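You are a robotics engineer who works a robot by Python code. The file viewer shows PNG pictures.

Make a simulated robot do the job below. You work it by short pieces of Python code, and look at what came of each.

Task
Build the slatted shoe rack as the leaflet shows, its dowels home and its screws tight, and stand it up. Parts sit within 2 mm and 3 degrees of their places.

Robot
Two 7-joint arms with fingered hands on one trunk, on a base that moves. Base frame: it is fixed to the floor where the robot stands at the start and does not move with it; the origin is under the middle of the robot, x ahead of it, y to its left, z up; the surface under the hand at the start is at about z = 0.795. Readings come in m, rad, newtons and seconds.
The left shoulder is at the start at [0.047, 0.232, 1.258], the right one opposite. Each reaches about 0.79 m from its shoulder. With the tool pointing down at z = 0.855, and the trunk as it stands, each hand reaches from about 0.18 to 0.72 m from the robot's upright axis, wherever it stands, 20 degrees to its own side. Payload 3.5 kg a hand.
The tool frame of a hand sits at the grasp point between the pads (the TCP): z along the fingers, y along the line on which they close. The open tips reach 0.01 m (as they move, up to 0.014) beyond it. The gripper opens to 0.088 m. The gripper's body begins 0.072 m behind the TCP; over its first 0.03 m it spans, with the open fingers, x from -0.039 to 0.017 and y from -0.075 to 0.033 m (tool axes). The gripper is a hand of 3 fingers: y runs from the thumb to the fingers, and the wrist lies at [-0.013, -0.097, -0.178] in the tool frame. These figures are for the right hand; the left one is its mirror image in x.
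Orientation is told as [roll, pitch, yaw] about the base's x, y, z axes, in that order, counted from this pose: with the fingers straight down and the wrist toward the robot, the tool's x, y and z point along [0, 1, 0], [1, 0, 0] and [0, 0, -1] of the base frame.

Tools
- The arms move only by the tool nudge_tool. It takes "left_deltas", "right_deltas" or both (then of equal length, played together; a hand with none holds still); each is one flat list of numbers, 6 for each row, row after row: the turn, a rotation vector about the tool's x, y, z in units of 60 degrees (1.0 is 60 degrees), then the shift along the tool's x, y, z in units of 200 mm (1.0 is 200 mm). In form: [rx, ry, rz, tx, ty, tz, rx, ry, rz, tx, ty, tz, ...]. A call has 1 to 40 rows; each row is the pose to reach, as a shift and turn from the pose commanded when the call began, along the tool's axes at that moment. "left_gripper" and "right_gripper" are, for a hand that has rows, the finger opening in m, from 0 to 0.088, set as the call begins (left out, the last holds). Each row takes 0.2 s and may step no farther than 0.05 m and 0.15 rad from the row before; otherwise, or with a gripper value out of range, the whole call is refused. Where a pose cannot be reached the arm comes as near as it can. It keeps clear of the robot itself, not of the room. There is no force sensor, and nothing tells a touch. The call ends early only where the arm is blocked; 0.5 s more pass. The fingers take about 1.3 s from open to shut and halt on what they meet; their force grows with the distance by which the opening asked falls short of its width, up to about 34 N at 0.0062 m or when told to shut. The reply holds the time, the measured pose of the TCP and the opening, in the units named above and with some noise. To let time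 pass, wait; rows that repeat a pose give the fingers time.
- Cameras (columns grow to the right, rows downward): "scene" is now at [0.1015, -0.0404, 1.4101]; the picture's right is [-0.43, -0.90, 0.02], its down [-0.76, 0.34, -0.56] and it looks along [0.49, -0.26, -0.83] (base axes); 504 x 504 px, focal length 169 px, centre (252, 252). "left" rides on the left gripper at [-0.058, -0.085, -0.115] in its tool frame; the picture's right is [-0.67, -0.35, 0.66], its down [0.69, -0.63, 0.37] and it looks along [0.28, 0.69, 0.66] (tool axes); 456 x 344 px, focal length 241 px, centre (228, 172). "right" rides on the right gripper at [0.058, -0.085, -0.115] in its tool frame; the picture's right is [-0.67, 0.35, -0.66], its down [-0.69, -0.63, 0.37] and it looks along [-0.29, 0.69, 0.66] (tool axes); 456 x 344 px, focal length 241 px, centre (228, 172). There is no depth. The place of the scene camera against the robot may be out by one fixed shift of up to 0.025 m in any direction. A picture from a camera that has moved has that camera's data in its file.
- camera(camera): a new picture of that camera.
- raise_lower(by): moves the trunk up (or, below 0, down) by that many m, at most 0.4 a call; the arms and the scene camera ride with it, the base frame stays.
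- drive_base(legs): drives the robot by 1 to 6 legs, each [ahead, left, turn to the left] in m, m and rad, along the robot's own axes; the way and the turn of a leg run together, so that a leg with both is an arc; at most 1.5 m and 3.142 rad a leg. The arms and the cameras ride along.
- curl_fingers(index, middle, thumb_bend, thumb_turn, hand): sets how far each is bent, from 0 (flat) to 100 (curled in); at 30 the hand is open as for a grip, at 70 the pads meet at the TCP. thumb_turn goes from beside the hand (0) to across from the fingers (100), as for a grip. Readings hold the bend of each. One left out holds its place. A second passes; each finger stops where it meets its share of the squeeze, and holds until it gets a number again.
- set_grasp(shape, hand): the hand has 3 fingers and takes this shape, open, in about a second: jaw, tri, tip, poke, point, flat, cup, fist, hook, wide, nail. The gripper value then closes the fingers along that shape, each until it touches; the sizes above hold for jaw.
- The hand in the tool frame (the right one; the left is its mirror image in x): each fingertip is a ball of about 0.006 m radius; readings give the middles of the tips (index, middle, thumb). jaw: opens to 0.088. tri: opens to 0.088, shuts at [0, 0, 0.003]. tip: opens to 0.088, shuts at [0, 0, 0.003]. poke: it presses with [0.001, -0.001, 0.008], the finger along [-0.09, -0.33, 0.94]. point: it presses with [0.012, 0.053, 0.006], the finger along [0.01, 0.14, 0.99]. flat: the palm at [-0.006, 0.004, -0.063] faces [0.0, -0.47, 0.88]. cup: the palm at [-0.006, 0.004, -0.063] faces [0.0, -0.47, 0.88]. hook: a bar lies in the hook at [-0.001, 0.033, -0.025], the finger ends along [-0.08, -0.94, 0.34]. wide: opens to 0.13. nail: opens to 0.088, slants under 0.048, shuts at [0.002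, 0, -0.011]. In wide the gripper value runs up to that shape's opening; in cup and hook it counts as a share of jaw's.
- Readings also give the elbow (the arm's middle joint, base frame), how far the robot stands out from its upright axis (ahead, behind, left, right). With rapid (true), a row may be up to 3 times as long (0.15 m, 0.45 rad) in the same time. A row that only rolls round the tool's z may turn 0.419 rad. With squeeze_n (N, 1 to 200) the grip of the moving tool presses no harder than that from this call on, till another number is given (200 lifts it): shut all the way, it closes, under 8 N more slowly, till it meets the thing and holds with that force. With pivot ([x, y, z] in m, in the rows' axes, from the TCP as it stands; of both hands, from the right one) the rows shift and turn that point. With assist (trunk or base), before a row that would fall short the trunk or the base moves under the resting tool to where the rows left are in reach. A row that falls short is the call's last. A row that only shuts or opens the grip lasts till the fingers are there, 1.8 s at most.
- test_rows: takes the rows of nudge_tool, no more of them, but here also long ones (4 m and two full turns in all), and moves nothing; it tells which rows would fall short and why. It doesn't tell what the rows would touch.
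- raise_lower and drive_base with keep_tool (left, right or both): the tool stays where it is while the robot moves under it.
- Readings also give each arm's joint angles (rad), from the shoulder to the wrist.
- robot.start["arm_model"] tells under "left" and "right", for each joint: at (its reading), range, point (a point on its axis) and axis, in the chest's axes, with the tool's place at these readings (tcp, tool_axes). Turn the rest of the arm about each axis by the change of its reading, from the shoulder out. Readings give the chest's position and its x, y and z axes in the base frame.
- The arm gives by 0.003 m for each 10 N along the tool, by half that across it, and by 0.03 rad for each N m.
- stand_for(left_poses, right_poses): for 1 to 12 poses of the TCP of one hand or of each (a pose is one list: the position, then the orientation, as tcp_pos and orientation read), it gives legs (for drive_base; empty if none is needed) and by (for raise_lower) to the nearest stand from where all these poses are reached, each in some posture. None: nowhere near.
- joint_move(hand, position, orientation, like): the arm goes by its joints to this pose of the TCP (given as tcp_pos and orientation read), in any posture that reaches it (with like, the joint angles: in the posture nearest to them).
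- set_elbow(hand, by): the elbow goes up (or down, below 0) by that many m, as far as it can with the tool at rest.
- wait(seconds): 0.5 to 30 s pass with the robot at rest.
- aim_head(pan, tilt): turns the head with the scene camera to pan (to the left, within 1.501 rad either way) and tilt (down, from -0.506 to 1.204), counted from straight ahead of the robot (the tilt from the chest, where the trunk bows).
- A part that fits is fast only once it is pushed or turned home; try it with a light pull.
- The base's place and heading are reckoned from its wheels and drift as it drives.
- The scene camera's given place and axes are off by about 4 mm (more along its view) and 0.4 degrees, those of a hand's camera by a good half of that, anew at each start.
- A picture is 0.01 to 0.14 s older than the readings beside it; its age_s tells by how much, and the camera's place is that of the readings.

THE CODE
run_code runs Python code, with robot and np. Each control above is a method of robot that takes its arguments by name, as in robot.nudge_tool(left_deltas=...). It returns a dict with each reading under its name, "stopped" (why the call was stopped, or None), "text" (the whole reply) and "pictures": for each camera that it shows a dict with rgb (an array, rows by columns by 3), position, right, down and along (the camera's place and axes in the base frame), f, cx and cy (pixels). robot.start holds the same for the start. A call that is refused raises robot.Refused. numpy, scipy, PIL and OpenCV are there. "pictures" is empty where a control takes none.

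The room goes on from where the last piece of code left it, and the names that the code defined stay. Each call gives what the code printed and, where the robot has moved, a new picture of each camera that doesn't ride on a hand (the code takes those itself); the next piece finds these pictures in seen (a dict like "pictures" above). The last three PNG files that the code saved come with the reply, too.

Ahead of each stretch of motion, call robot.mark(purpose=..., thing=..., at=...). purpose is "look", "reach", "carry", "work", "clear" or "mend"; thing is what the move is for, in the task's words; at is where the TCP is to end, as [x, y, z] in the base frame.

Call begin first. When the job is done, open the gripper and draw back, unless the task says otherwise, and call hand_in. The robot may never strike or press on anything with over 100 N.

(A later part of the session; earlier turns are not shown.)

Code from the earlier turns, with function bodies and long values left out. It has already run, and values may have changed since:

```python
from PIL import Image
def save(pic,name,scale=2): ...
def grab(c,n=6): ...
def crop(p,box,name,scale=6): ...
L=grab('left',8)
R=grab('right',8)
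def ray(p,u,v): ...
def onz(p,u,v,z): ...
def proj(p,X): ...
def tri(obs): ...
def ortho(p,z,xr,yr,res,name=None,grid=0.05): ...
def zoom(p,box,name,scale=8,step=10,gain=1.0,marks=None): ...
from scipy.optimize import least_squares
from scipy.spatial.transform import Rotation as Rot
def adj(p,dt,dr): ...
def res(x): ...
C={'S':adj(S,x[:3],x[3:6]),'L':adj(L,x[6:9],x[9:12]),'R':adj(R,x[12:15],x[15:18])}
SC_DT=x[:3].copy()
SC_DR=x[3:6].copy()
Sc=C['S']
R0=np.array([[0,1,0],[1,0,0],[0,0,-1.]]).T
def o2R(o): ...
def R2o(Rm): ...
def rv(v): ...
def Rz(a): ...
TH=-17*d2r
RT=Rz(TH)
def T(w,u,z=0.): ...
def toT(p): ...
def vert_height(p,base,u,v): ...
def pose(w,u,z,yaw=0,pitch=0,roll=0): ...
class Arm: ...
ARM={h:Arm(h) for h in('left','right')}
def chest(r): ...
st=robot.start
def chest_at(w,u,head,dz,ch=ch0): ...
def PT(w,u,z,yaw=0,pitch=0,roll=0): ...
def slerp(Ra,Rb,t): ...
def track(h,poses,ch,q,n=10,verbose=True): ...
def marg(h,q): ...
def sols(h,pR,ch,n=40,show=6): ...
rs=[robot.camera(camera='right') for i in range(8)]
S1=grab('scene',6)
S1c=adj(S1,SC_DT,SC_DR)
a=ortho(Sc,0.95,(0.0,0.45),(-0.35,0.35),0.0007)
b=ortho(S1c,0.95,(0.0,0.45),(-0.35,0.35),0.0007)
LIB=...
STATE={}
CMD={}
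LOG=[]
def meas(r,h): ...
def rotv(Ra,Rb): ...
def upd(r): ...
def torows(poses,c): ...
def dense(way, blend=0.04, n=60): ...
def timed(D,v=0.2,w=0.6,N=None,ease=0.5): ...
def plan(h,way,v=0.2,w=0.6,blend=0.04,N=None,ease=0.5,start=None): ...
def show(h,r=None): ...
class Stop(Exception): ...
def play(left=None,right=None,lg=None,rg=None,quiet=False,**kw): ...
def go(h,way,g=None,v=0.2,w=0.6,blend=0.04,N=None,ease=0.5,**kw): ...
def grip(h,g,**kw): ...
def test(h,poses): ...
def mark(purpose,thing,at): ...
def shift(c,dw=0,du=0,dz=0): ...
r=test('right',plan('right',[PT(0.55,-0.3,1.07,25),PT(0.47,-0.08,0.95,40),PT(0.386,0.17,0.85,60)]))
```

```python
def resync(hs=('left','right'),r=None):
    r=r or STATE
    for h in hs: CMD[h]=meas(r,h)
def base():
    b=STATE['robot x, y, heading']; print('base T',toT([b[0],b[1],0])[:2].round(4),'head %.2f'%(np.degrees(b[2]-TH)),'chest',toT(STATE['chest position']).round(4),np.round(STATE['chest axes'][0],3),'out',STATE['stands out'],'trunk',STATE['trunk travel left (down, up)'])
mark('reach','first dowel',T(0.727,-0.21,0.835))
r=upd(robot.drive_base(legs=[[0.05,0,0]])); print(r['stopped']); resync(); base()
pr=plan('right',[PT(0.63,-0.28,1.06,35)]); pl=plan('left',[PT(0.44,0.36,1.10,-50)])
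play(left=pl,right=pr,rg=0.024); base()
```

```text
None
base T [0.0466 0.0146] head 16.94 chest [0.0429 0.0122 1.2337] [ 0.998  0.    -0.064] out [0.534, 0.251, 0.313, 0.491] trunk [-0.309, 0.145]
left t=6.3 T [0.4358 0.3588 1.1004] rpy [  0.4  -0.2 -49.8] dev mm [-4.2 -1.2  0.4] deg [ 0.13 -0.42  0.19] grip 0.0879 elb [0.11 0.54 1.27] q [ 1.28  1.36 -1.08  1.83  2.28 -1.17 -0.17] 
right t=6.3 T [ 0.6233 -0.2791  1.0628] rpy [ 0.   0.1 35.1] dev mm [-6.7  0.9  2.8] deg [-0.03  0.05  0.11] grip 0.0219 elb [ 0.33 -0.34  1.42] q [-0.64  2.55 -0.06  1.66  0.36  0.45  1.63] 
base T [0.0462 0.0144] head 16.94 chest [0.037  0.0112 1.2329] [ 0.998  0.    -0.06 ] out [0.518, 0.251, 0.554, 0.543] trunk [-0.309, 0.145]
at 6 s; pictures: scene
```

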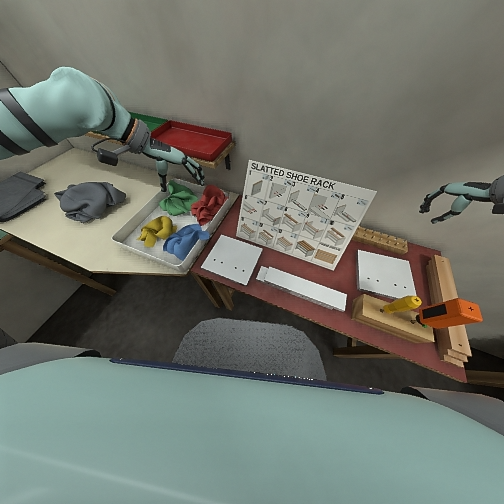

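```python
V={}
def snap(c,name=None,n=4):
    p=grab(c,n)
    if c!='scene': p['tcp']=meas(STATE,c); p['cmd']=CMD[c]; p['tips']=np.array(STATE[c+'_fingertips'])
    p['base']=STATE['robot x, y, heading']; p['cam']=c
    if name: V[name]=p
    return p
V['R0']=R;V['L0']=L
r=upd(robot.wait(seconds=0.5)); show('left');show('right');base()
p=snap('right','R1'); zoom(p,(0,0,456,344),'a.png',3,50)
p=snap('left','L1'); zoom(p,(0,0,456,344),'b.png',3,50)
ch=chest(STATE); q0=np.array(STATE['right_joint angles'])
out=sols('right',PT(0.66,-0.28,1.0,35),ch,n=60,show=10)
```

```text
left t=6.8 T [0.4359 0.3592 1.1004] rpy [  0.4  -0.2 -49.8] dev mm [-4.1 -0.8  0.4] deg [ 0.13 -0.42  0.19] grip 0.0879 elb [0.11 0.54 1.27] q [ 1.28  1.36 -1.08  1.83  2.28 -1.17 -0.17] 
right t=6.8 T [ 0.6233 -0.2791  1.0627] rpy [ 0.   0.1 35.1] dev mm [-6.7  0.9  2.7] deg [-0.03  0.05  0.11] grip 0.0219 elb [ 0.33 -0.34  1.42] q [-0.64  2.55 -0.06  1.66  0.36  0.45  1.63] 
base T [0.0462 0.0144] head 16.94 chest [0.0371 0.0112 1.2329] [ 0.998 -0.    -0.061] out [0.518, 0.251, 0.554, 0.543] trunk [-0.309, 0.145]
   q [ 0.39  1.21 -0.15  1.53  1.72 -1.29  0.15] marg 0.98 elb [ 0.32 -0.44  1.14] wr [ 0.59 -0.35  1.18]
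   q [ 0.76  1.56 -0.91  1.55  1.96 -0.8   0.01] marg 0.90 elb [ 0.33 -0.45  1.25] wr [ 0.59 -0.35  1.18]
   q [1.28 0.1  1.61 1.56 1.83 2.24 0.79] marg 0.50 elb [ 0.43 -0.11  1.14] wr [ 0.59 -0.35  1.18]
   q [ 1.28  0.1   1.6   1.56  0.3  -2.25 -0.74] marg 0.50 elb [ 0.43 -0.11  1.13] wr [ 0.59 -0.35  1.18]
   q [ 0.45  1.36 -0.37  1.53 -1.93  1.1   2.66] marg 0.34 elb [ 0.32 -0.45  1.18] wr [ 0.59 -0.35  1.18]
   q [ 1.03  1.61 -1.28  1.56 -1.43  0.67  2.72] marg 0.28 elb [ 0.33 -0.44  1.27] wr [ 0.59 -0.35  1.18]
at 7 s; pictures: scene, a.png, b.png
```

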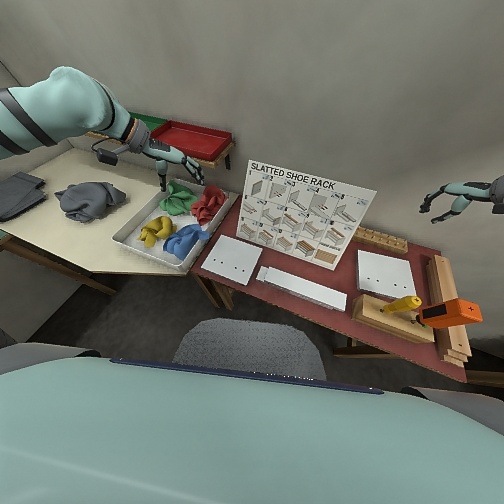

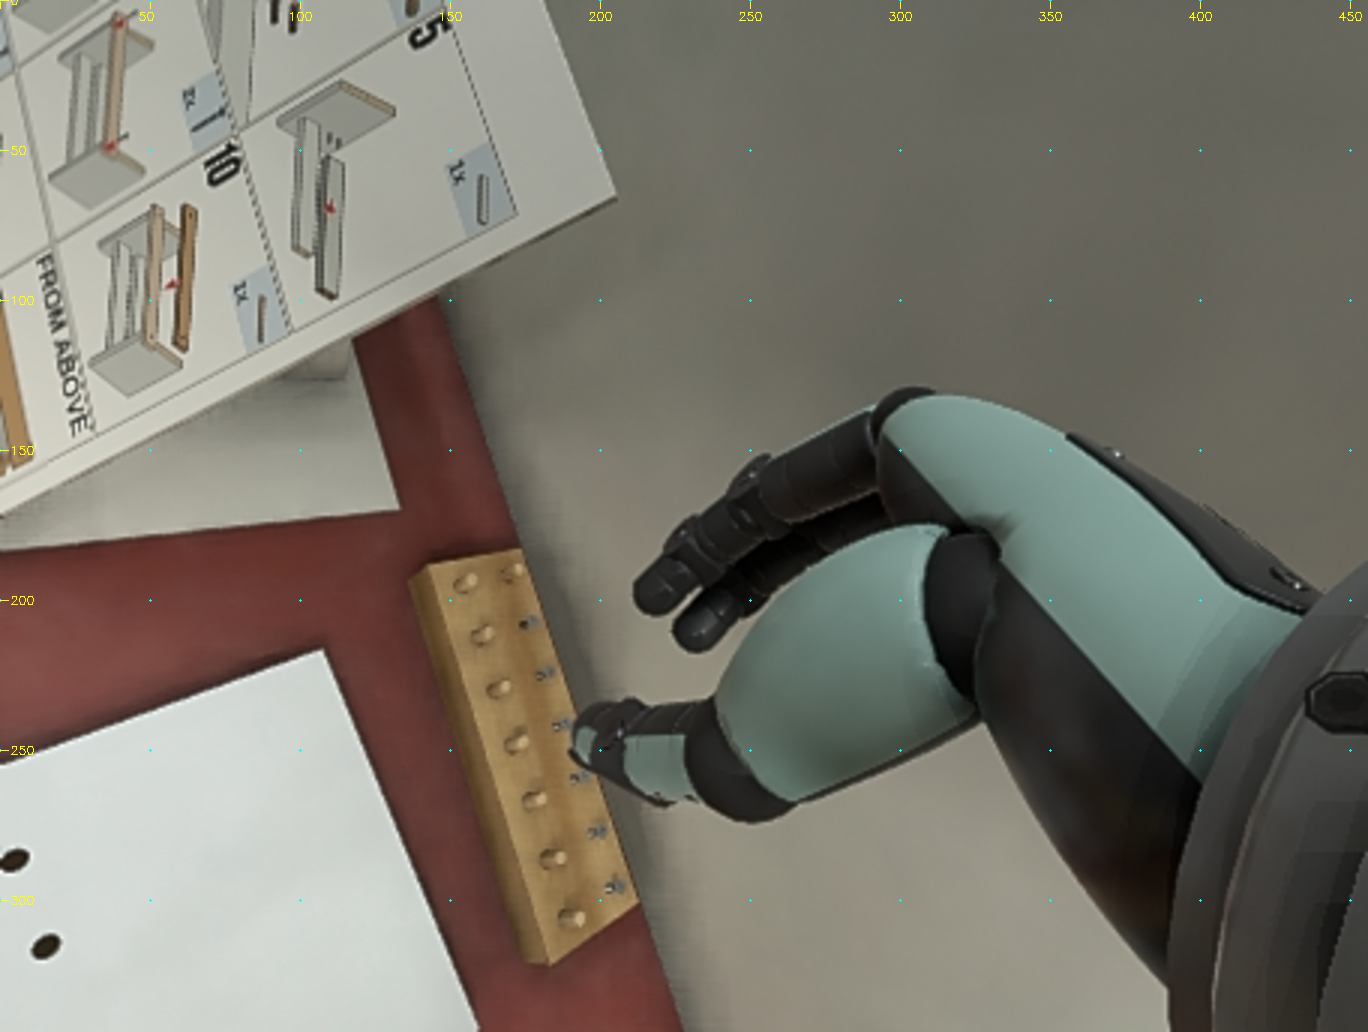

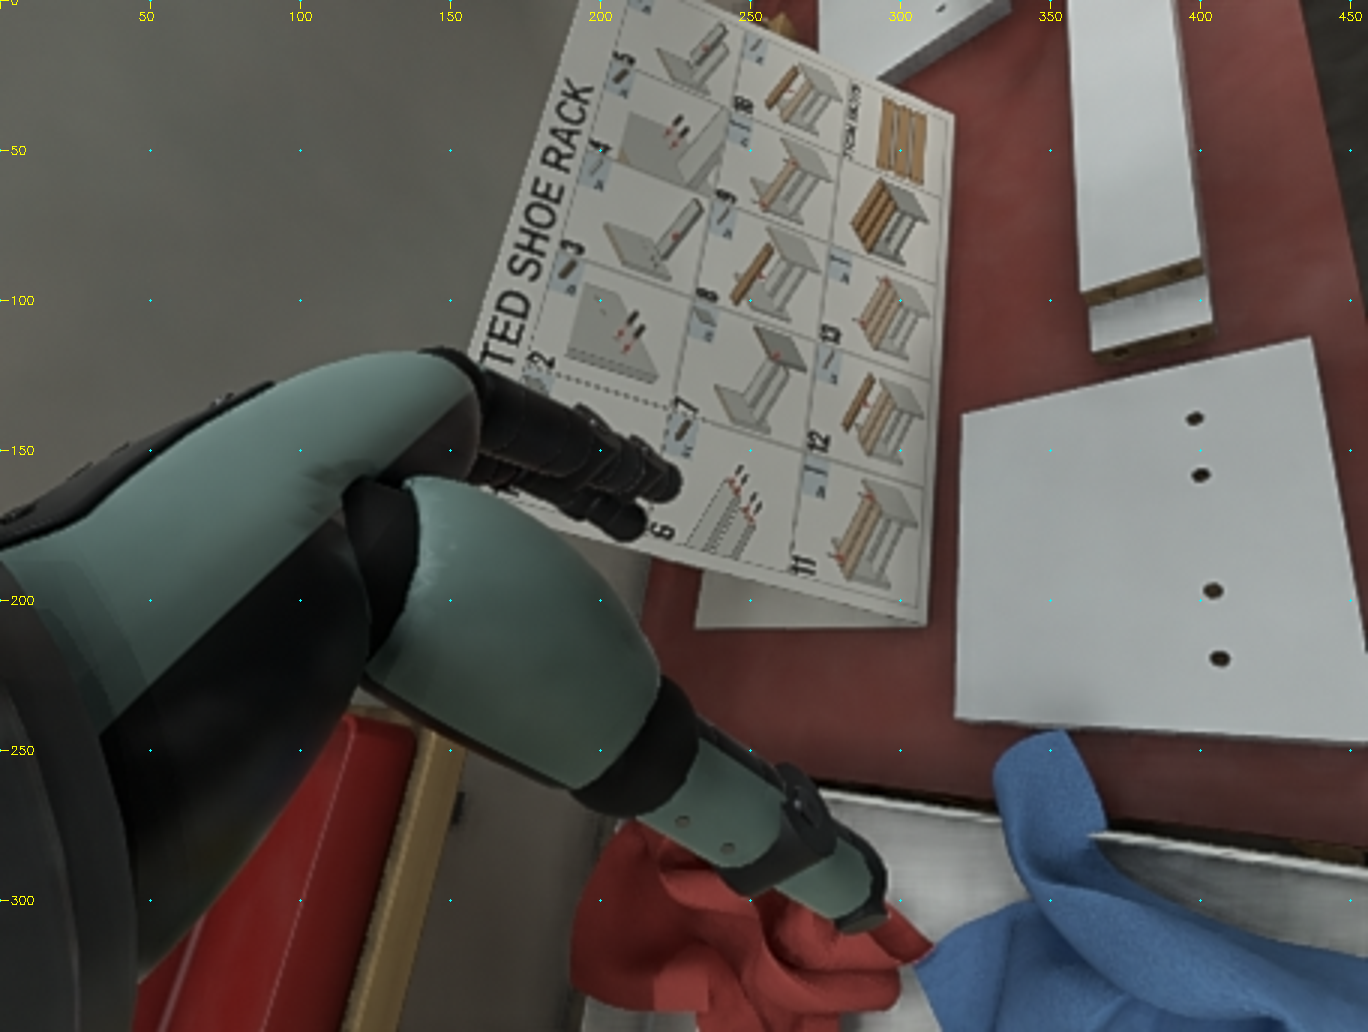

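```python
def selfmotion(h,q,ch,sgn,n=60,step=0.06,every=4):
    A=ARM[h]; p0,Rm,_,_=A.fk(q,ch); prev=None; out=[]
    for i in range(n):
        x_,Rr,P_,A_=A.fk(q,ch); J=np.r_[np.cross(A_,x_-P_).T,A_.T]; nv=np.linalg.svd(J)[2][-1]
        if prev is None:
            e1=A.fk(q+0.01*nv,ch)[2][3]; nv*=np.sign((e1-P_[3])[2])*sgn
        elif nv@prev<0: nv=-nv
        prev=nv; q2=q+step*nv
        if marg(h,q2)<0.0: print('  limit',q2.round(2)); break
        q,e=A.ik(p0,Rm,ch,q2,it=5); out.append(q)
        if every and i%every==0: print('  ',q.round(2),toT(P_[3]).round(2))
    return out
_=selfmotion('right',q0,ch,-1,n=90,every=6)
for qt in out[:2]:
    print([toT(ARM['right'].fk(q0+(qt-q0)*t,ch)[0]).round(2).tolist() for t in np.linspace(0,1,9)])
```

```text
[-0.64  2.53 -0.05  1.66  0.31  0.45  1.67] [ 0.33 -0.34  1.42]
   [-0.64  2.45  0.03  1.66  0.05  0.42  1.89] [ 0.32 -0.36  1.42]
   [-0.65  2.38  0.11  1.66 -0.22  0.42  2.1 ] [ 0.31 -0.38  1.41]
   [-0.68  2.31  0.2   1.66 -0.48  0.44  2.31] [ 0.31 -0.39  1.39]
   [-0.74  2.23  0.34  1.65 -0.74  0.49  2.48] [ 0.3  -0.41  1.38]
   [-0.87  2.16  0.54  1.64 -0.96  0.55  2.61] [ 0.3  -0.42  1.36]
   [-1.06  2.11  0.78  1.63 -1.12  0.61  2.67] [ 0.3  -0.43  1.35]
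  limit [-1.17  2.1   0.91  1.63 -1.17  0.63  2.69]
[[0.62, -0.28, 1.07], [0.66, -0.32, 1.11], [0.69, -0.37, 1.14], [0.7, -0.41, 1.14], [0.69, -0.44, 1.12], [0.69, -0.44, 1.09], [0.68, -0.41, 1.05], [0.67, -0.36, 1.02], [0.66, -0.28, 1.0]]
[[0.62, -0.28, 1.07], [0.66, -0.33, 1.11], [0.67, -0.39, 1.14], [0.68, -0.43, 1.14], [0.68, -0.46, 1.12], [0.67, -0.45, 1.09], [0.67, -0.42, 1.05], [0.67, -0.36, 1.02], [0.66, -0.28, 1.0]]
at 7 s; pictures: none, as the robot has not moved
```

```python
def jmove(h,pR,like):
    r=upd(robot.joint_move(hand=h,position=[float(a) for a in pR[0]],orientation=[float(a) for a in R2o(pR[1])],like=[float(a) for a in like])); CMD[h]=pR; show(h); return r
resync(('left',))
jmove('right',PT(0.67,-0.26,1.02,35),[0.76,1.56,-0.91,1.55,1.96,-0.8,0.01]); base()
p=snap('right','R2')
r=upd(robot.raise_lower(by=-0.1)); show('right');show('left');base()
r=upd(robot.wait(seconds=0.5)); show('right');show('left');base()
p=snap('right','R3'); zoom(p,(0,0,456,344),'a.png',3,50)
```

```text
right t=9.6 T [ 0.6698 -0.2596  1.0201] rpy [ 0.2  0.2 35. ] dev mm [-0.2  0.4  0.1] deg [0.04 0.24 0.05] grip 0.0222 elb [ 0.34 -0.44  1.24] q [ 0.81  1.53 -0.88  1.56  1.92 -0.89  0.11] 
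base T [0.0462 0.0144] head 16.94 chest [0.0386 0.0111 1.2342] [ 0.998  0.    -0.06 ] out [0.568, 0.251, 0.554, 0.583] trunk [-0.309, 0.145]
right t=11.5 T [ 0.6704 -0.2594  0.923 ] rpy [ 0.2  0.1 35. ] dev mm [  0.4   0.6 -97. ] deg [0.07 0.19 0.05] grip 0.0222 elb [ 0.34 -0.45  1.14] q [ 0.6   1.61 -0.56  1.68  1.9  -0.9   0.16] 
left t=11.5 T [0.4347 0.3593 1.004 ] rpy [  0.3   0.1 -49.7] dev mm [ -1.2   0.2 -96.4] deg [0.1  0.24 0.06] grip 0.0879 elb [0.12 0.56 1.15] q [ 1.13  1.4  -0.75  1.96  2.22 -1.29 -0.02] 
base T [0.0463 0.0145] head 16.94 chest [0.0682 0.019  1.1332] [ 0.987  0.    -0.16 ] out [0.567, 0.251, 0.566, 0.592] trunk [-0.209, 0.245]
right t=12.0 T [ 0.6713 -0.2597  0.9207] rpy [ 0.2  0.2 35. ] dev mm [  1.3   0.3 -99.3] deg [0.04 0.24 0.05] grip 0.0222 elb [ 0.34 -0.45  1.14] q [ 0.6   1.61 -0.56  1.68  1.9  -0.9   0.16] 
left t=12.0 T [0.4359 0.3596 1.0031] rpy [  0.2   0.1 -49.9] dev mm [ -0.    0.4 -97.3] deg [ 0.07  0.36 -0.11] grip 0.0879 elb [0.12 0.56 1.15] q [ 1.12  1.4  -0.75  1.96  2.22 -1.29 -0.02] 
base T [0.0462 0.0144] head 16.94 chest [0.0684 0.019  1.1332] [ 0.987  0.    -0.16 ] out [0.568, 0.251, 0.566, 0.592] trunk [-0.209, 0.245]
at 12 s; pictures: scene, a.png
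```

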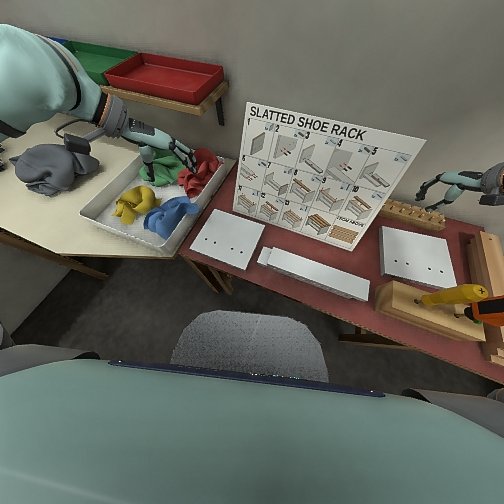

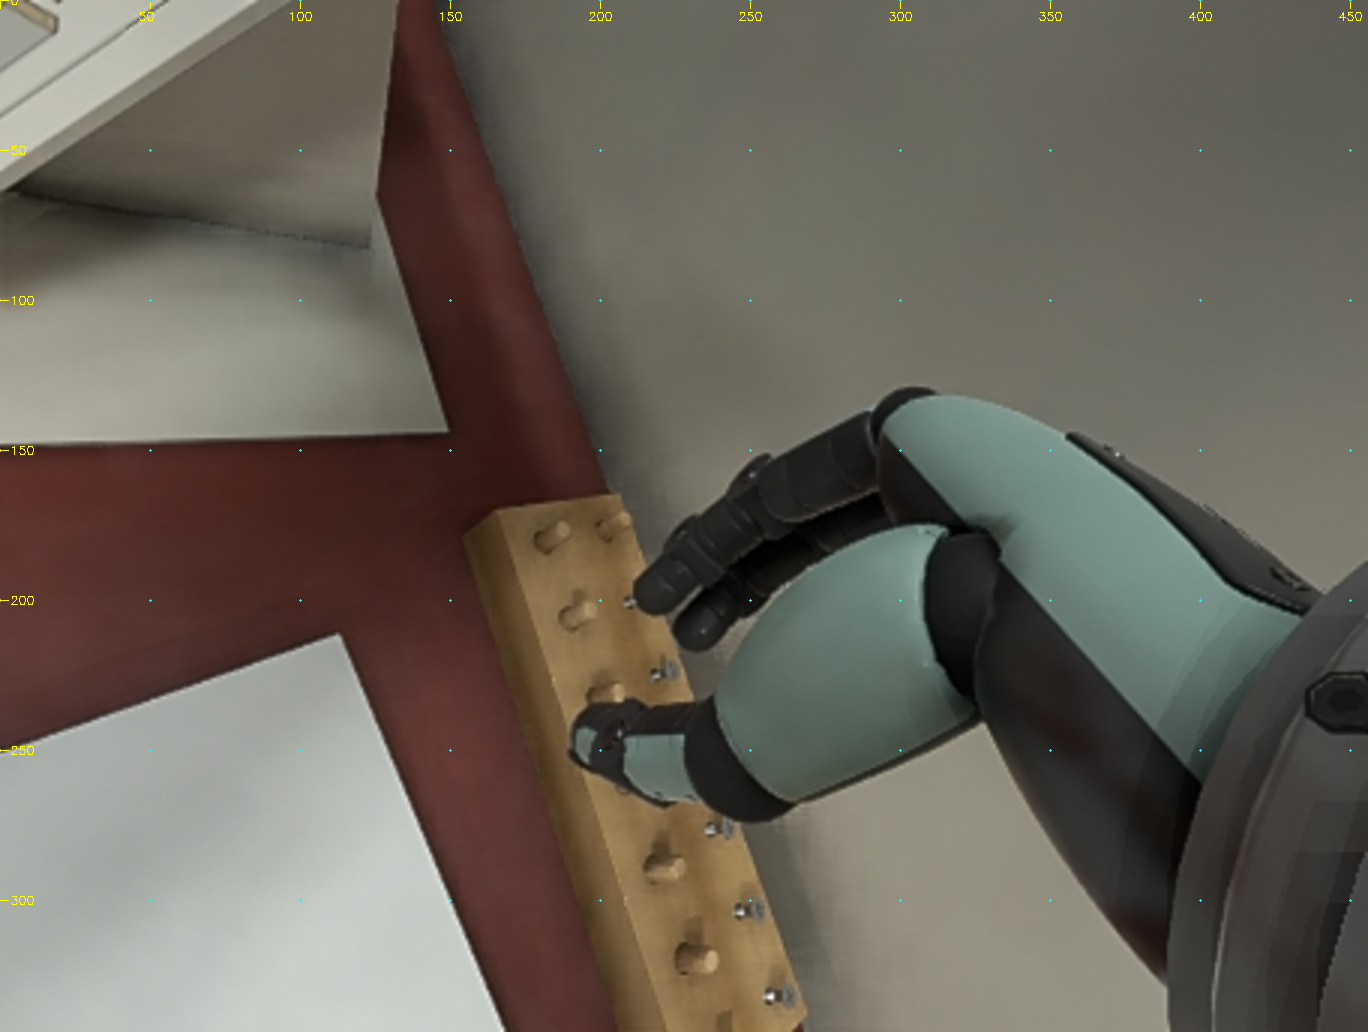

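```python
resync()
p=V['R3']; print(STATE['right_fingertips'],STATE['right_bend'])
def tipsW(p): return p['tcp'][0]+p['tips']@p['tcp'][1].T
print('cam in tool',p['tcp'][1].T@(p['position']-p['tcp'][0]),[ (p['tcp'][1].T@p[k]).round(4) for k in('right','down','along')])
for n in('R1','R2'): q_=V[n]; print('cam in tool',q_['tcp'][1].T@(q_['position']-q_['tcp'][0]),[ (q_['tcp'][1].T@q_[k]).round(4) for k in('right','down','along')])
zoom(p,(150,155,280,344),'a.png',7,10,1.5,marks=proj(p,tipsW(p)))
zoom(V['R1'],(125,175,225,325),'b.png',8,10,1.4)
zoom(V['R2'],(110,150,220,320),'c.png',8,10,1.4)
```

```text
[[0.0051, 0.0168, 0.0033], [-0.0091, 0.0173, 0.0042], [-0.0001, -0.0179, 0.0032]] [60.0, 59.0, 60.0, 100.0]
cam in tool [ 0.05894671 -0.08788921 -0.11276051] [array([-0.6703,  0.3497, -0.6547]), array([-0.686 , -0.6286,  0.3664]), array([-0.2833,  0.6947,  0.6612])]
cam in tool [ 0.05883454 -0.08545712 -0.1153146 ] [array([-0.671 ,  0.3482, -0.6546]), array([-0.6846, -0.6301,  0.3665]), array([-0.2848,  0.6941,  0.6612])]
cam in tool [ 0.05842638 -0.08596084 -0.11416787] [array([-0.6707,  0.3478, -0.6551]), array([-0.6853, -0.6285,  0.368 ]), array([-0.2837,  0.6957,  0.6599])]
at 12 s; pictures: a.png, b.png, c.png
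```

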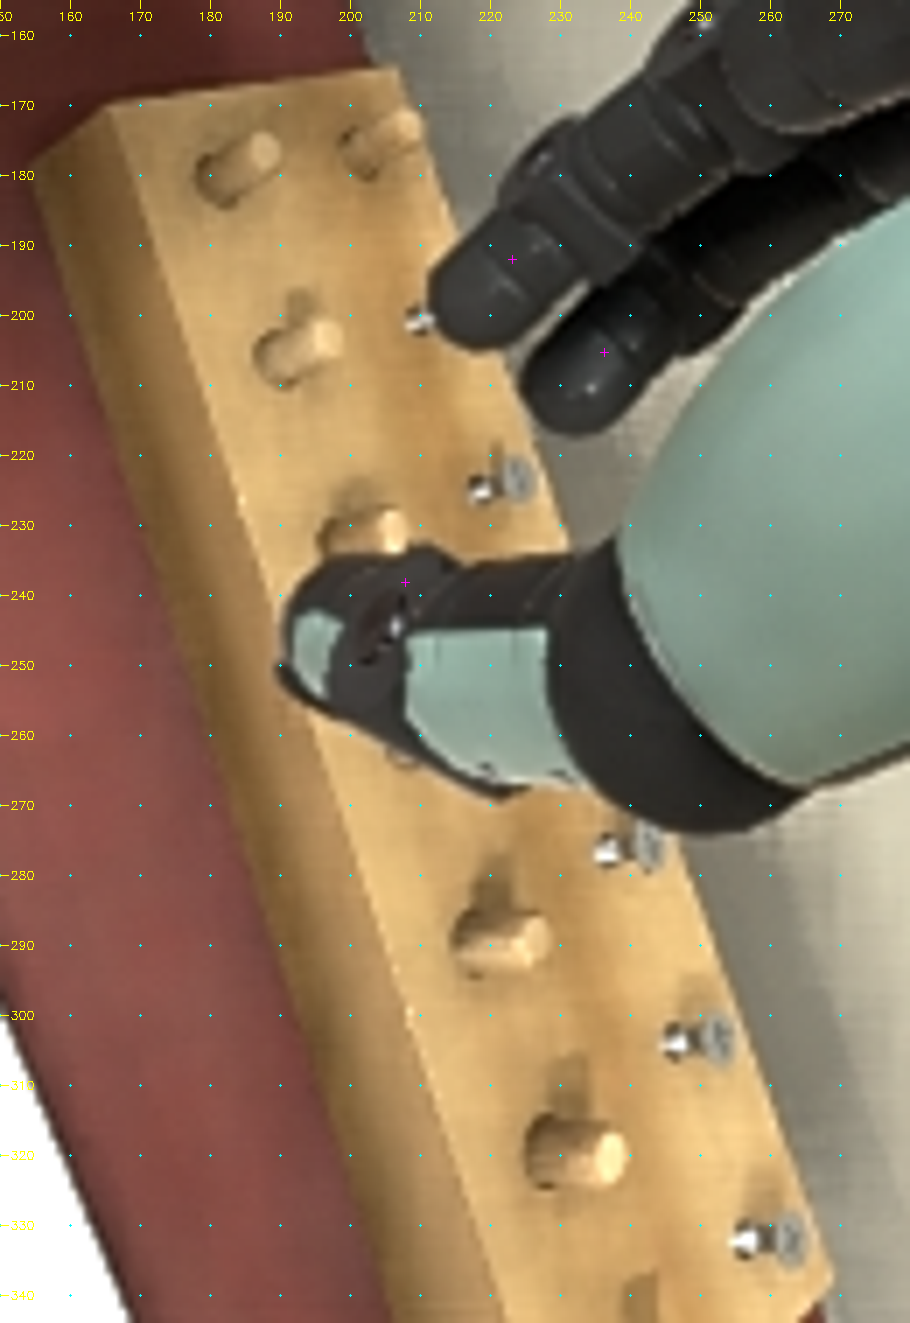

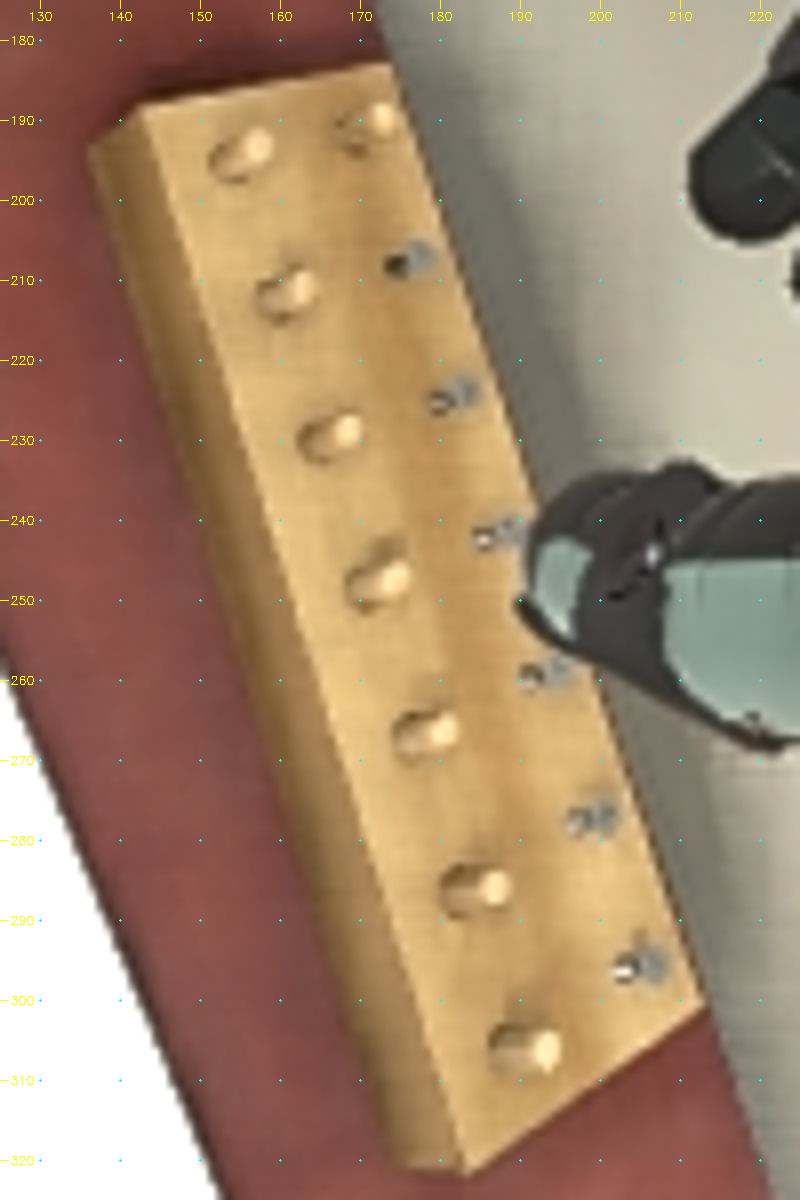

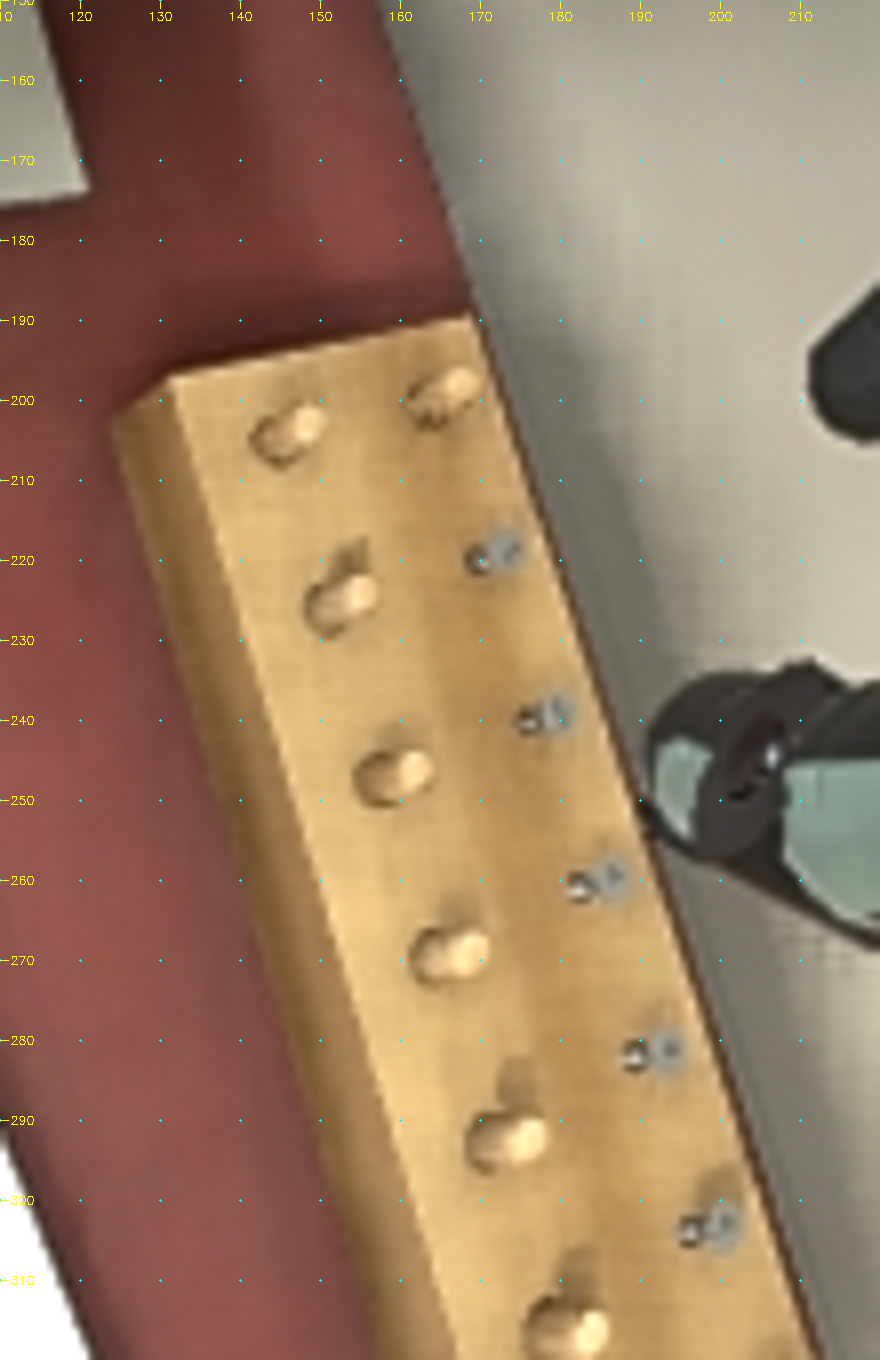

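```python
def cam_in_tool(p): 
    Rt=p['tcp'][1]; return Rt.T@(p['position']-p['tcp'][0]), Rt.T@np.array([p['right'],p['down'],p['along']]).T
acc={'left':[],'right':[]}
for i in range(4):
    r=upd(robot.wait(seconds=0.5)); show('right')
    for h in acc:
        p=snap(h,n=1); acc[h].append(cam_in_tool(p))
    print(toT(p['position']).round(4),acc['right'][-1][0].round(4))
MOUNT={h:(np.mean([a[0] for a in acc[h]],0),Rot.from_matrix([a[1] for a in acc[h]]).mean().as_matrix()) for h in acc}
print(MOUNT)
print(toT(V['R3']['position']))
p=snap('right','R3b'); resync()
zoom(p,(170,165,260,275),'a.png',10,10,1.8,marks=proj(p,tipsW(p)))
obs={'d1':[('R1',157.2,193.2),('R2',148.5,202.3),('R3',187.8,176.6),('R0',205,152.3)],
'd2':[('R1',162.3,210.7),('R2',155,224),('R3',196.5,203.5),('R0',212.2,164)],
'd5':[('R1',180.5,266.2),('R2',176.5,292.3),('R3',226.2,289),('R0',235,199)],
'd6':[('R1',187,286),('R2',184,316.3),('R3',237.2,320),('R0',242.3,210.2)],
'd8':[('R1',172.3,189.8),('R2',167.6,197.8),('R3',208.2,173.2),('R0',213,147.5)],
'c1':[('R1',142.8,188),('R2',131,197.3),('R3',165,170),('R0',194,150.3)],
'c2':[('R1',173.8,182.8),('R2',169,189),('R3',206.8,164.6),('R0',209.7,142.3)],
'cb':[('R1',135.8,193.5),('R2',123.7,203),('R3',154.5,178.5),('R0',187,156)],
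'Bfl':[('R1',323/3,650/3),('R3',340/3,632/3),('R0',179.5,175.3)],
'lf':[('R1',400/3,510/3),('R2',121.3,173.7),('R3',449/3,433/3),('R0',178.7,138.5)]}
for k,o in obs.items():
    X,e=tri([(V[n],u,v) for n,u,v in o]); print(k,toT(X).round(4),e)
```

```text
right t=12.5 T [ 0.6712 -0.2598  0.9206] rpy [ 0.2  0.2 35. ] dev mm [-0.1 -0.1 -0.1] deg [0. 0. 0.] grip 0.0222 elb [ 0.34 -0.45  1.14] q [ 0.6   1.61 -0.56  1.68  1.9  -0.9   0.16] 
[ 0.5659 -0.2621  1.0338] [ 0.0589 -0.0879 -0.1128]
right t=13.1 T [ 0.6711 -0.2598  0.9206] rpy [ 0.2  0.2 35. ] dev mm [-0.2 -0.2 -0.1] deg [0. 0. 0.] grip 0.0222 elb [ 0.34 -0.45  1.14] q [ 0.6   1.61 -0.56  1.68  1.9  -0.9   0.16] 
[ 0.5658 -0.2621  1.0337] [ 0.0589 -0.0879 -0.1127]
right t=13.6 T [ 0.6711 -0.2598  0.9205] rpy [ 0.2  0.2 35. ] dev mm [-0.2 -0.2 -0.2] deg [0. 0. 0.] grip 0.0222 elb [ 0.34 -0.45  1.14] q [ 0.6   1.61 -0.56  1.68  1.9  -0.9   0.16] 
[ 0.5657 -0.262   1.0337] [ 0.059  -0.0879 -0.1128]
right t=14.1 T [ 0.6711 -0.2598  0.9204] rpy [ 0.2  0.2 35. ] dev mm [-0.2 -0.2 -0.3] deg [0. 0. 0.] grip 0.0222 elb [ 0.34 -0.45  1.14] q [ 0.6   1.61 -0.56  1.68  1.9  -0.9   0.16] 
[ 0.5657 -0.262   1.0336] [ 0.059  -0.0879 -0.1128]
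{'left': (array([-0.06057173, -0.08610221, -0.11371025]), array([[-0.66904266,  0.68631709,  0.28522057],
       [-0.34923141, -0.62905985,  0.69449343],
       [ 0.65606352,  0.36503775,  0.66055136]])), 'right': (array([ 0.05899418, -0.08787364, -0.11273541]), array([[-0.67011756, -0.68599326, -0.28347081],
       [ 0.34971212, -0.62865405,  0.69461897],
       [-0.65470901,  0.36634319,  0.66117228]]))}
[ 0.56592582 -0.26198688  1.0339    ]
d1 [ 0.7264 -0.2072  0.8305] [[0.98, 0.1], [-1.06, 1.02], [0.14, -0.53], [-0.26, -0.42]]
d2 [ 0.7266 -0.2373  0.8292] [[1.22, 0.29], [-1.25, 0.72], [-0.02, -0.92], [-0.19, -0.17]]
d5 [ 0.7265 -0.3284  0.8301] [[1.04, 0.47], [-1.3, 0.72], [0.32, -0.76], [-0.25, -0.32]]
d6 [ 0.7266 -0.3587  0.8301] [[0.9, 0.14], [-1.14, 0.88], [0.18, -0.91], [-0.13, -0.15]]
d8 [ 0.7562 -0.2071  0.8309] [[1.23, 0.12], [-1.24, 0.89], [0.05, -0.77], [-0.23, -0.24]]
c1 [ 0.7096 -0.1924  0.8211] [[0.78, 0.47], [-1.25, 0.35], [1.26, -1.46], [-0.41, 0.25]]
c2 [ 0.7736 -0.1915  0.8157] [[0.82, 0.12], [-0.84, 0.89], [0.22, -0.72], [-0.26, -0.26]]
cb [ 0.7096 -0.1927  0.794 ] [[1.03, 0.28], [-1.22, 0.54], [0.4, -0.8], [-0.26, -0.11]]
Bfl [ 0.6494 -0.2216  0.8113] [[0.2, 0.1], [-0.31, -0.42], [0.03, 0.08]]
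lf [ 0.7183 -0.1495  0.7931] [[0.95, -0.14], [-1.28, 1.15], [0.66, -0.64], [-0.34, -0.26]]
at 14 s; pictures: scene, a.png
```

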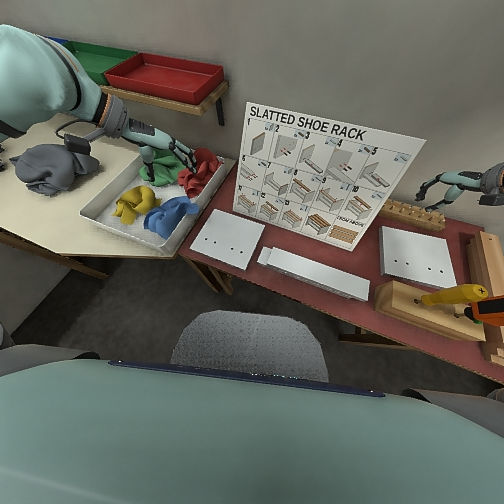

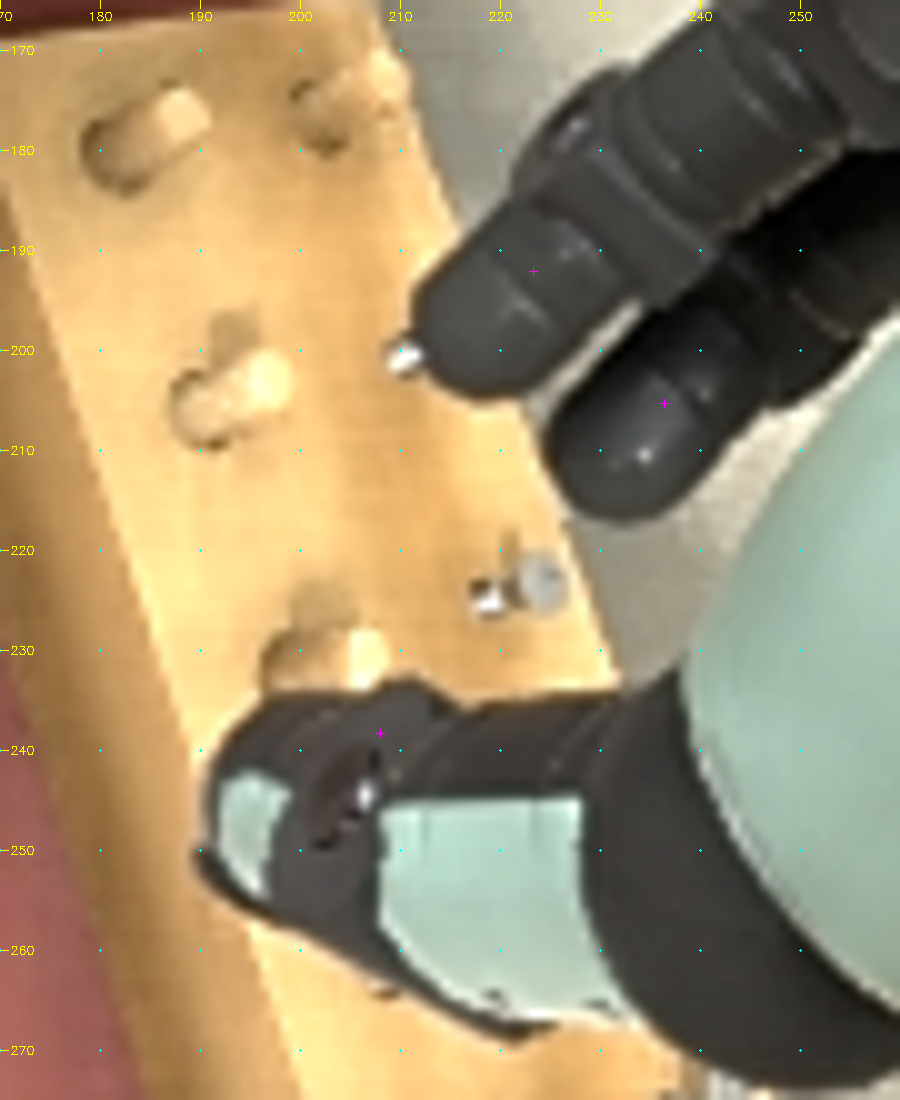

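```python
V['R0']['tcp']=meas(st,'right'); V['L0']['tcp']=meas(st,'left')
for n in ('R0','R1','R2','R3','L0','L1'):
    a,b=cam_in_tool(V[n]); h='right' if n[0]=='R' else 'left'
    nom=np.array([0.058 if h=='right' else -0.058,-0.085,-0.115])
    print(n,a.round(4),'world diff mm',(1e3*V[n]['tcp'][1]@(a-nom)).round(1),np.degrees(rotv(MOUNT[h][1],b)).round(2))
def from_tcp(p,mt,mR,pose=None):
    q=dict(p); t,Rt=pose or p['tcp']; q['position']=t+Rt@mt; M=Rt@mR; q['right'],q['down'],q['along']=M.T; return q
NOM={'right':np.array([0.058,-0.085,-0.115]),'left':np.array([-0.058,-0.085,-0.115])}
for mode in ('given','tcp'):
    def cams(x):
        out={}
        for n in('R0','R1','R2','R3'):
            p=V[n]
            if mode=='tcp': out[n]=from_tcp(p,NOM['right']+x[:3],MOUNT['right'][1]@rv(x[3:6]))
            else:
                M=np.array([p['right'],p['down'],p['along']]).T; out[n]=adj(p,p['tcp'][1]@x[:3],M@x[3:6])
        return out
    def res(x):
        Cc=cams(x); r=[]
        for k,o in obs.items():
            X,e=tri([(Cc[n],u,v) for n,u,v in o])
            for n,u,v in o: r+=list((proj(Cc[n],X)-[u,v])/0.4)
        return np.r_[r,x[:3]/0.002,x[3:]/0.004]
    s=least_squares(res,np.zeros(6)); print(mode,s.x.round(4),np.std(s.fun[:-6])*0.4)
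    Cc=cams(s.x)
    for k,o in obs.items():
        X,e=tri([(Cc[n],u,v) for n,u,v in o]); print('  ',k,toT(X).round(4),e)
```

```text
R0 [ 0.059  -0.0877 -0.1137] world diff mm [-2.7  1.  -1.3] [-0.01  0.22 -0.08]
R1 [ 0.0588 -0.0855 -0.1153] world diff mm [-0.7  0.7  0.3] [-0.07  0.04  0.09]
R2 [ 0.0584 -0.086  -0.1142] world diff mm [-1.   0.1 -0.8] [0.06 0.08 0.08]
R3 [ 0.0589 -0.0879 -0.1128] world diff mm [-3.   0.  -2.2] [ 0.01 -0.    0.  ]
L0 [-0.0569 -0.0868 -0.1147] world diff mm [-1.8  1.1 -0.3] [ 0.22  0.05 -0.06]
L1 [-0.0583 -0.0867 -0.1155] world diff mm [-0.9  1.4  0.5] [ 0.02  0.22 -0.15]
given [-0.0015 -0.0068  0.0004 -0.0045  0.0031 -0.0081] 0.552575756361002
   d1 [ 0.7254 -0.2136  0.8251] [[0.83, -0.29], [-0.94, 0.64], [-0.09, 0.32], [-0.08, -0.35]]
   d2 [ 0.7259 -0.2442  0.8238] [[1.11, -0.06], [-1.08, 0.3], [-0.3, -0.19], [-0.02, -0.06]]
   d5 [ 0.7257 -0.3369  0.8258] [[0.96, 0.24], [-1.16, 0.25], [-0.11, -0.47], [0.02, -0.1]]
   d6 [ 0.7255 -0.3675  0.8266] [[0.8, -0.06], [-1.05, 0.41], [-0.28, -0.74], [0.19, 0.07]]
   d8 [ 0.7557 -0.2134  0.8256] [[1.11, -0.24], [-1.14, 0.54], [-0.27, 0.04], [-0.01, -0.2]]
   c1 [ 0.7083 -0.1987  0.8155] [[0.58, 0.07], [-1.13, -0.03], [1.14, -0.58], [-0.25, 0.32]]
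   c2 [ 0.7733 -0.1977  0.81  ] [[0.7, -0.23], [-0.77, 0.57], [-0.08, 0.06], [-0.04, -0.25]]
   cb [ 0.7083 -0.1993  0.7878] [[0.83, -0.09], [-1.09, 0.18], [0.33, -0.0], [-0.13, -0.03]]
   Bfl [ 0.6475 -0.2284  0.8052] [[-0.01, -0.41], [0.03, 0.18], [0.06, 0.17]]
   lf [ 0.7168 -0.1555  0.787 ] [[0.71, -0.54], [-1.22, 0.83], [0.61, 0.23], [-0.16, -0.24]]
tcp [-0.003  -0.0069  0.0005  0.0033  0.0143 -0.0041] 0.5159101331470208
   d1 [ 0.7262 -0.2145  0.8364] [[0.87, -0.36], [-0.87, 0.5], [-0.22, 0.24], [-0.05, -0.15]]
   d2 [ 0.7264 -0.2444  0.8353] [[1.1, -0.15], [-1.05, 0.23], [-0.32, -0.09], [-0.01, 0.03]]
   d5 [ 0.7267 -0.3348  0.8359] [[0.97, 0.15], [-1.0, 0.26], [0.17, 0.32], [-0.27, -0.3]]
   d6 [ 0.7271 -0.365   0.8357] [[0.85, -0.12], [-0.79, 0.42], [0.06, 0.22], [-0.22, -0.16]]
   d8 [ 0.7555 -0.2144  0.8374] [[1.11, -0.29], [-1.08, 0.4], [-0.25, -0.1], [-0.02, 0.03]]
   c1 [ 0.71   -0.1998  0.8263] [[0.69, -0.02], [-1.01, -0.21], [0.84, -0.65], [-0.2, 0.53]]
   c2 [ 0.773  -0.199   0.8223] [[0.71, -0.25], [-0.68, 0.41], [-0.11, -0.11], [-0.05, -0.0]]
   cb [ 0.7106 -0.2001  0.7989] [[0.94, -0.16], [-0.95, -0.0], [-0.05, 0.03], [-0.06, 0.13]]
   Bfl [ 0.6516 -0.2285  0.8139] [[0.29, -0.61], [-0.46, 0.5], [0.06, 0.2]]
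   lf [ 0.7194 -0.1571  0.7978] [[0.87, -0.59], [-1.02, 0.59], [0.18, 0.12], [-0.11, 0.04]]
at 14 s; pictures: none, as the robot has not moved
```

```python
mark('reach','first dowel',T(0.727,-0.209,0.833))
go('right',[PT(0.7255,-0.208,0.862,35)],v=0.12)
p=snap('right','R4'); print(cam_in_tool(p)[0].round(4))
zoom(p,(140,170,290,344),'a.png',7,10,1.5)
```

```text
right t=15.8 T [ 0.7247 -0.2094  0.862 ] rpy [-0.2  0.1 35.2] dev mm [-0.8 -1.4  0. ] deg [-0.25 -0.04  0.16] grip 0.0222 elb [ 0.39 -0.4   1.07] q [ 0.79  1.28 -0.67  1.44  1.68 -0.97  0.2 ] 
[ 0.0604 -0.086  -0.1131]
at 16 s; pictures: scene, a.png
```

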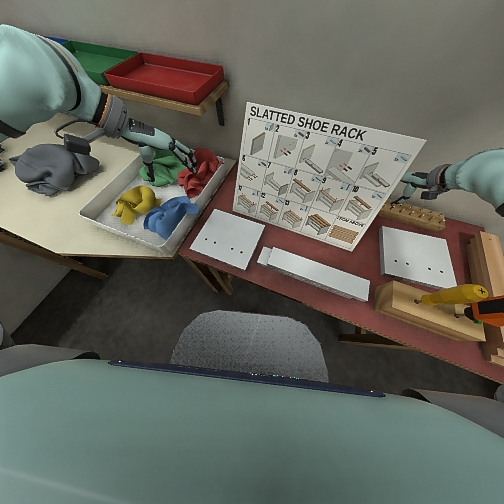

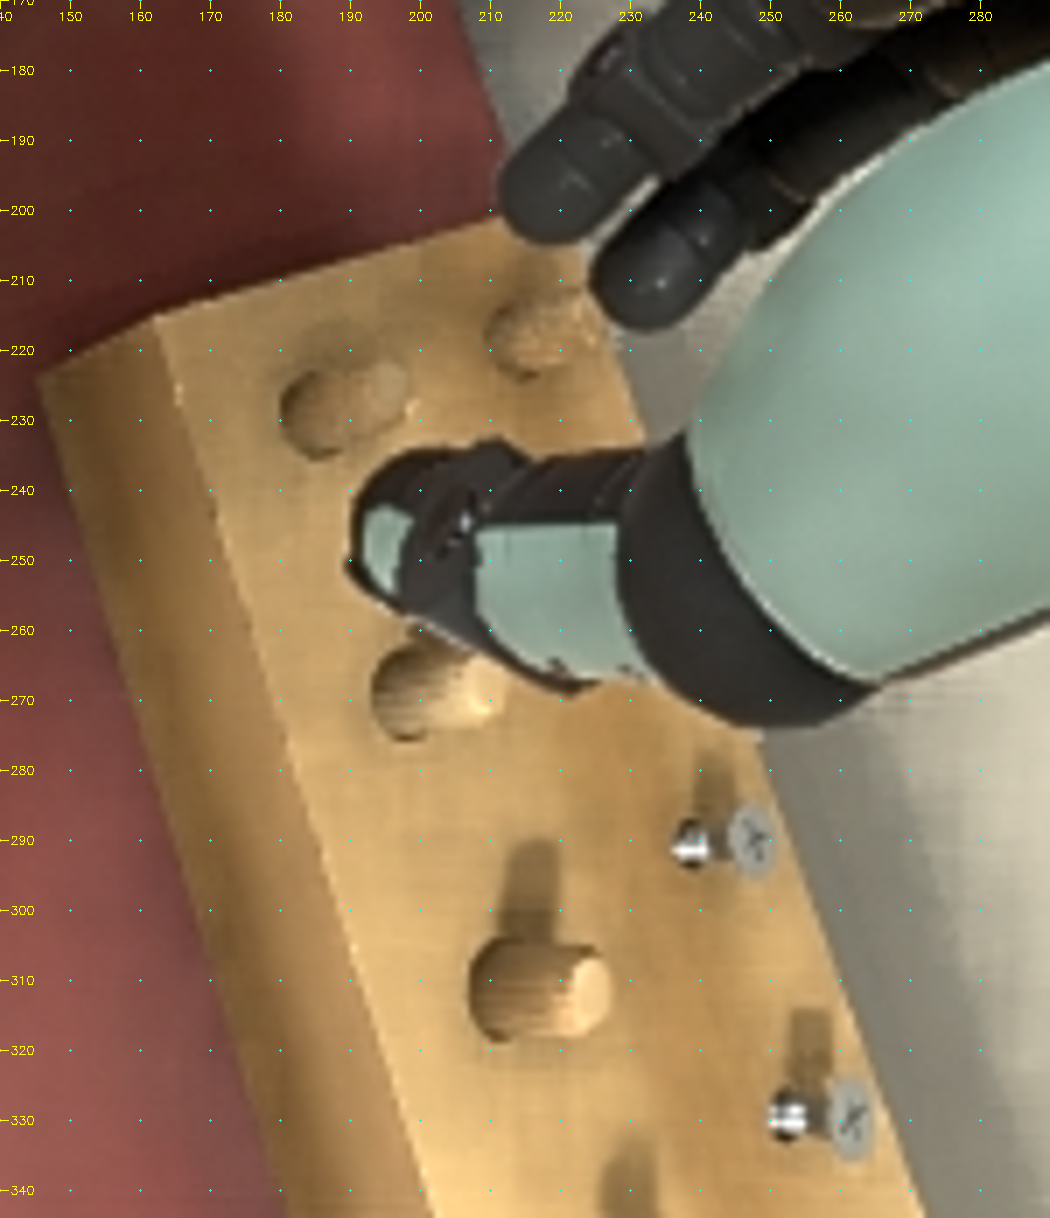

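```python
s_before=snap('scene','S2')
r=upd(robot.set_elbow(hand='right',by=0.09)); show('right'); print(r['stopped'])
s_after=snap('scene','S3')
a=zoom(s_before,(360,150,504,360),None,4,20); b=zoom(s_after,(360,150,504,360),None,4,20)
Image.fromarray(np.hstack([a,b])).save('a.png')
p=snap('right','R5'); print(cam_in_tool(p)[0].round(4))
zoom(p,(140,190,280,344),'b.png',8,10,1.5)
```

```text
right t=17.3 T [ 0.7249 -0.2095  0.8621] rpy [-0.2  0.  35.1] dev mm [-0.6 -1.5  0.1] deg [-0.19 -0.13  0.11] grip 0.0222 elb [ 0.41 -0.39  1.16] q [ 1.33  1.44 -1.53  1.46  1.93 -0.57  0.07] 
None
[ 0.0605 -0.0859 -0.1131]
at 17 s; pictures: scene, a.png, b.png
```

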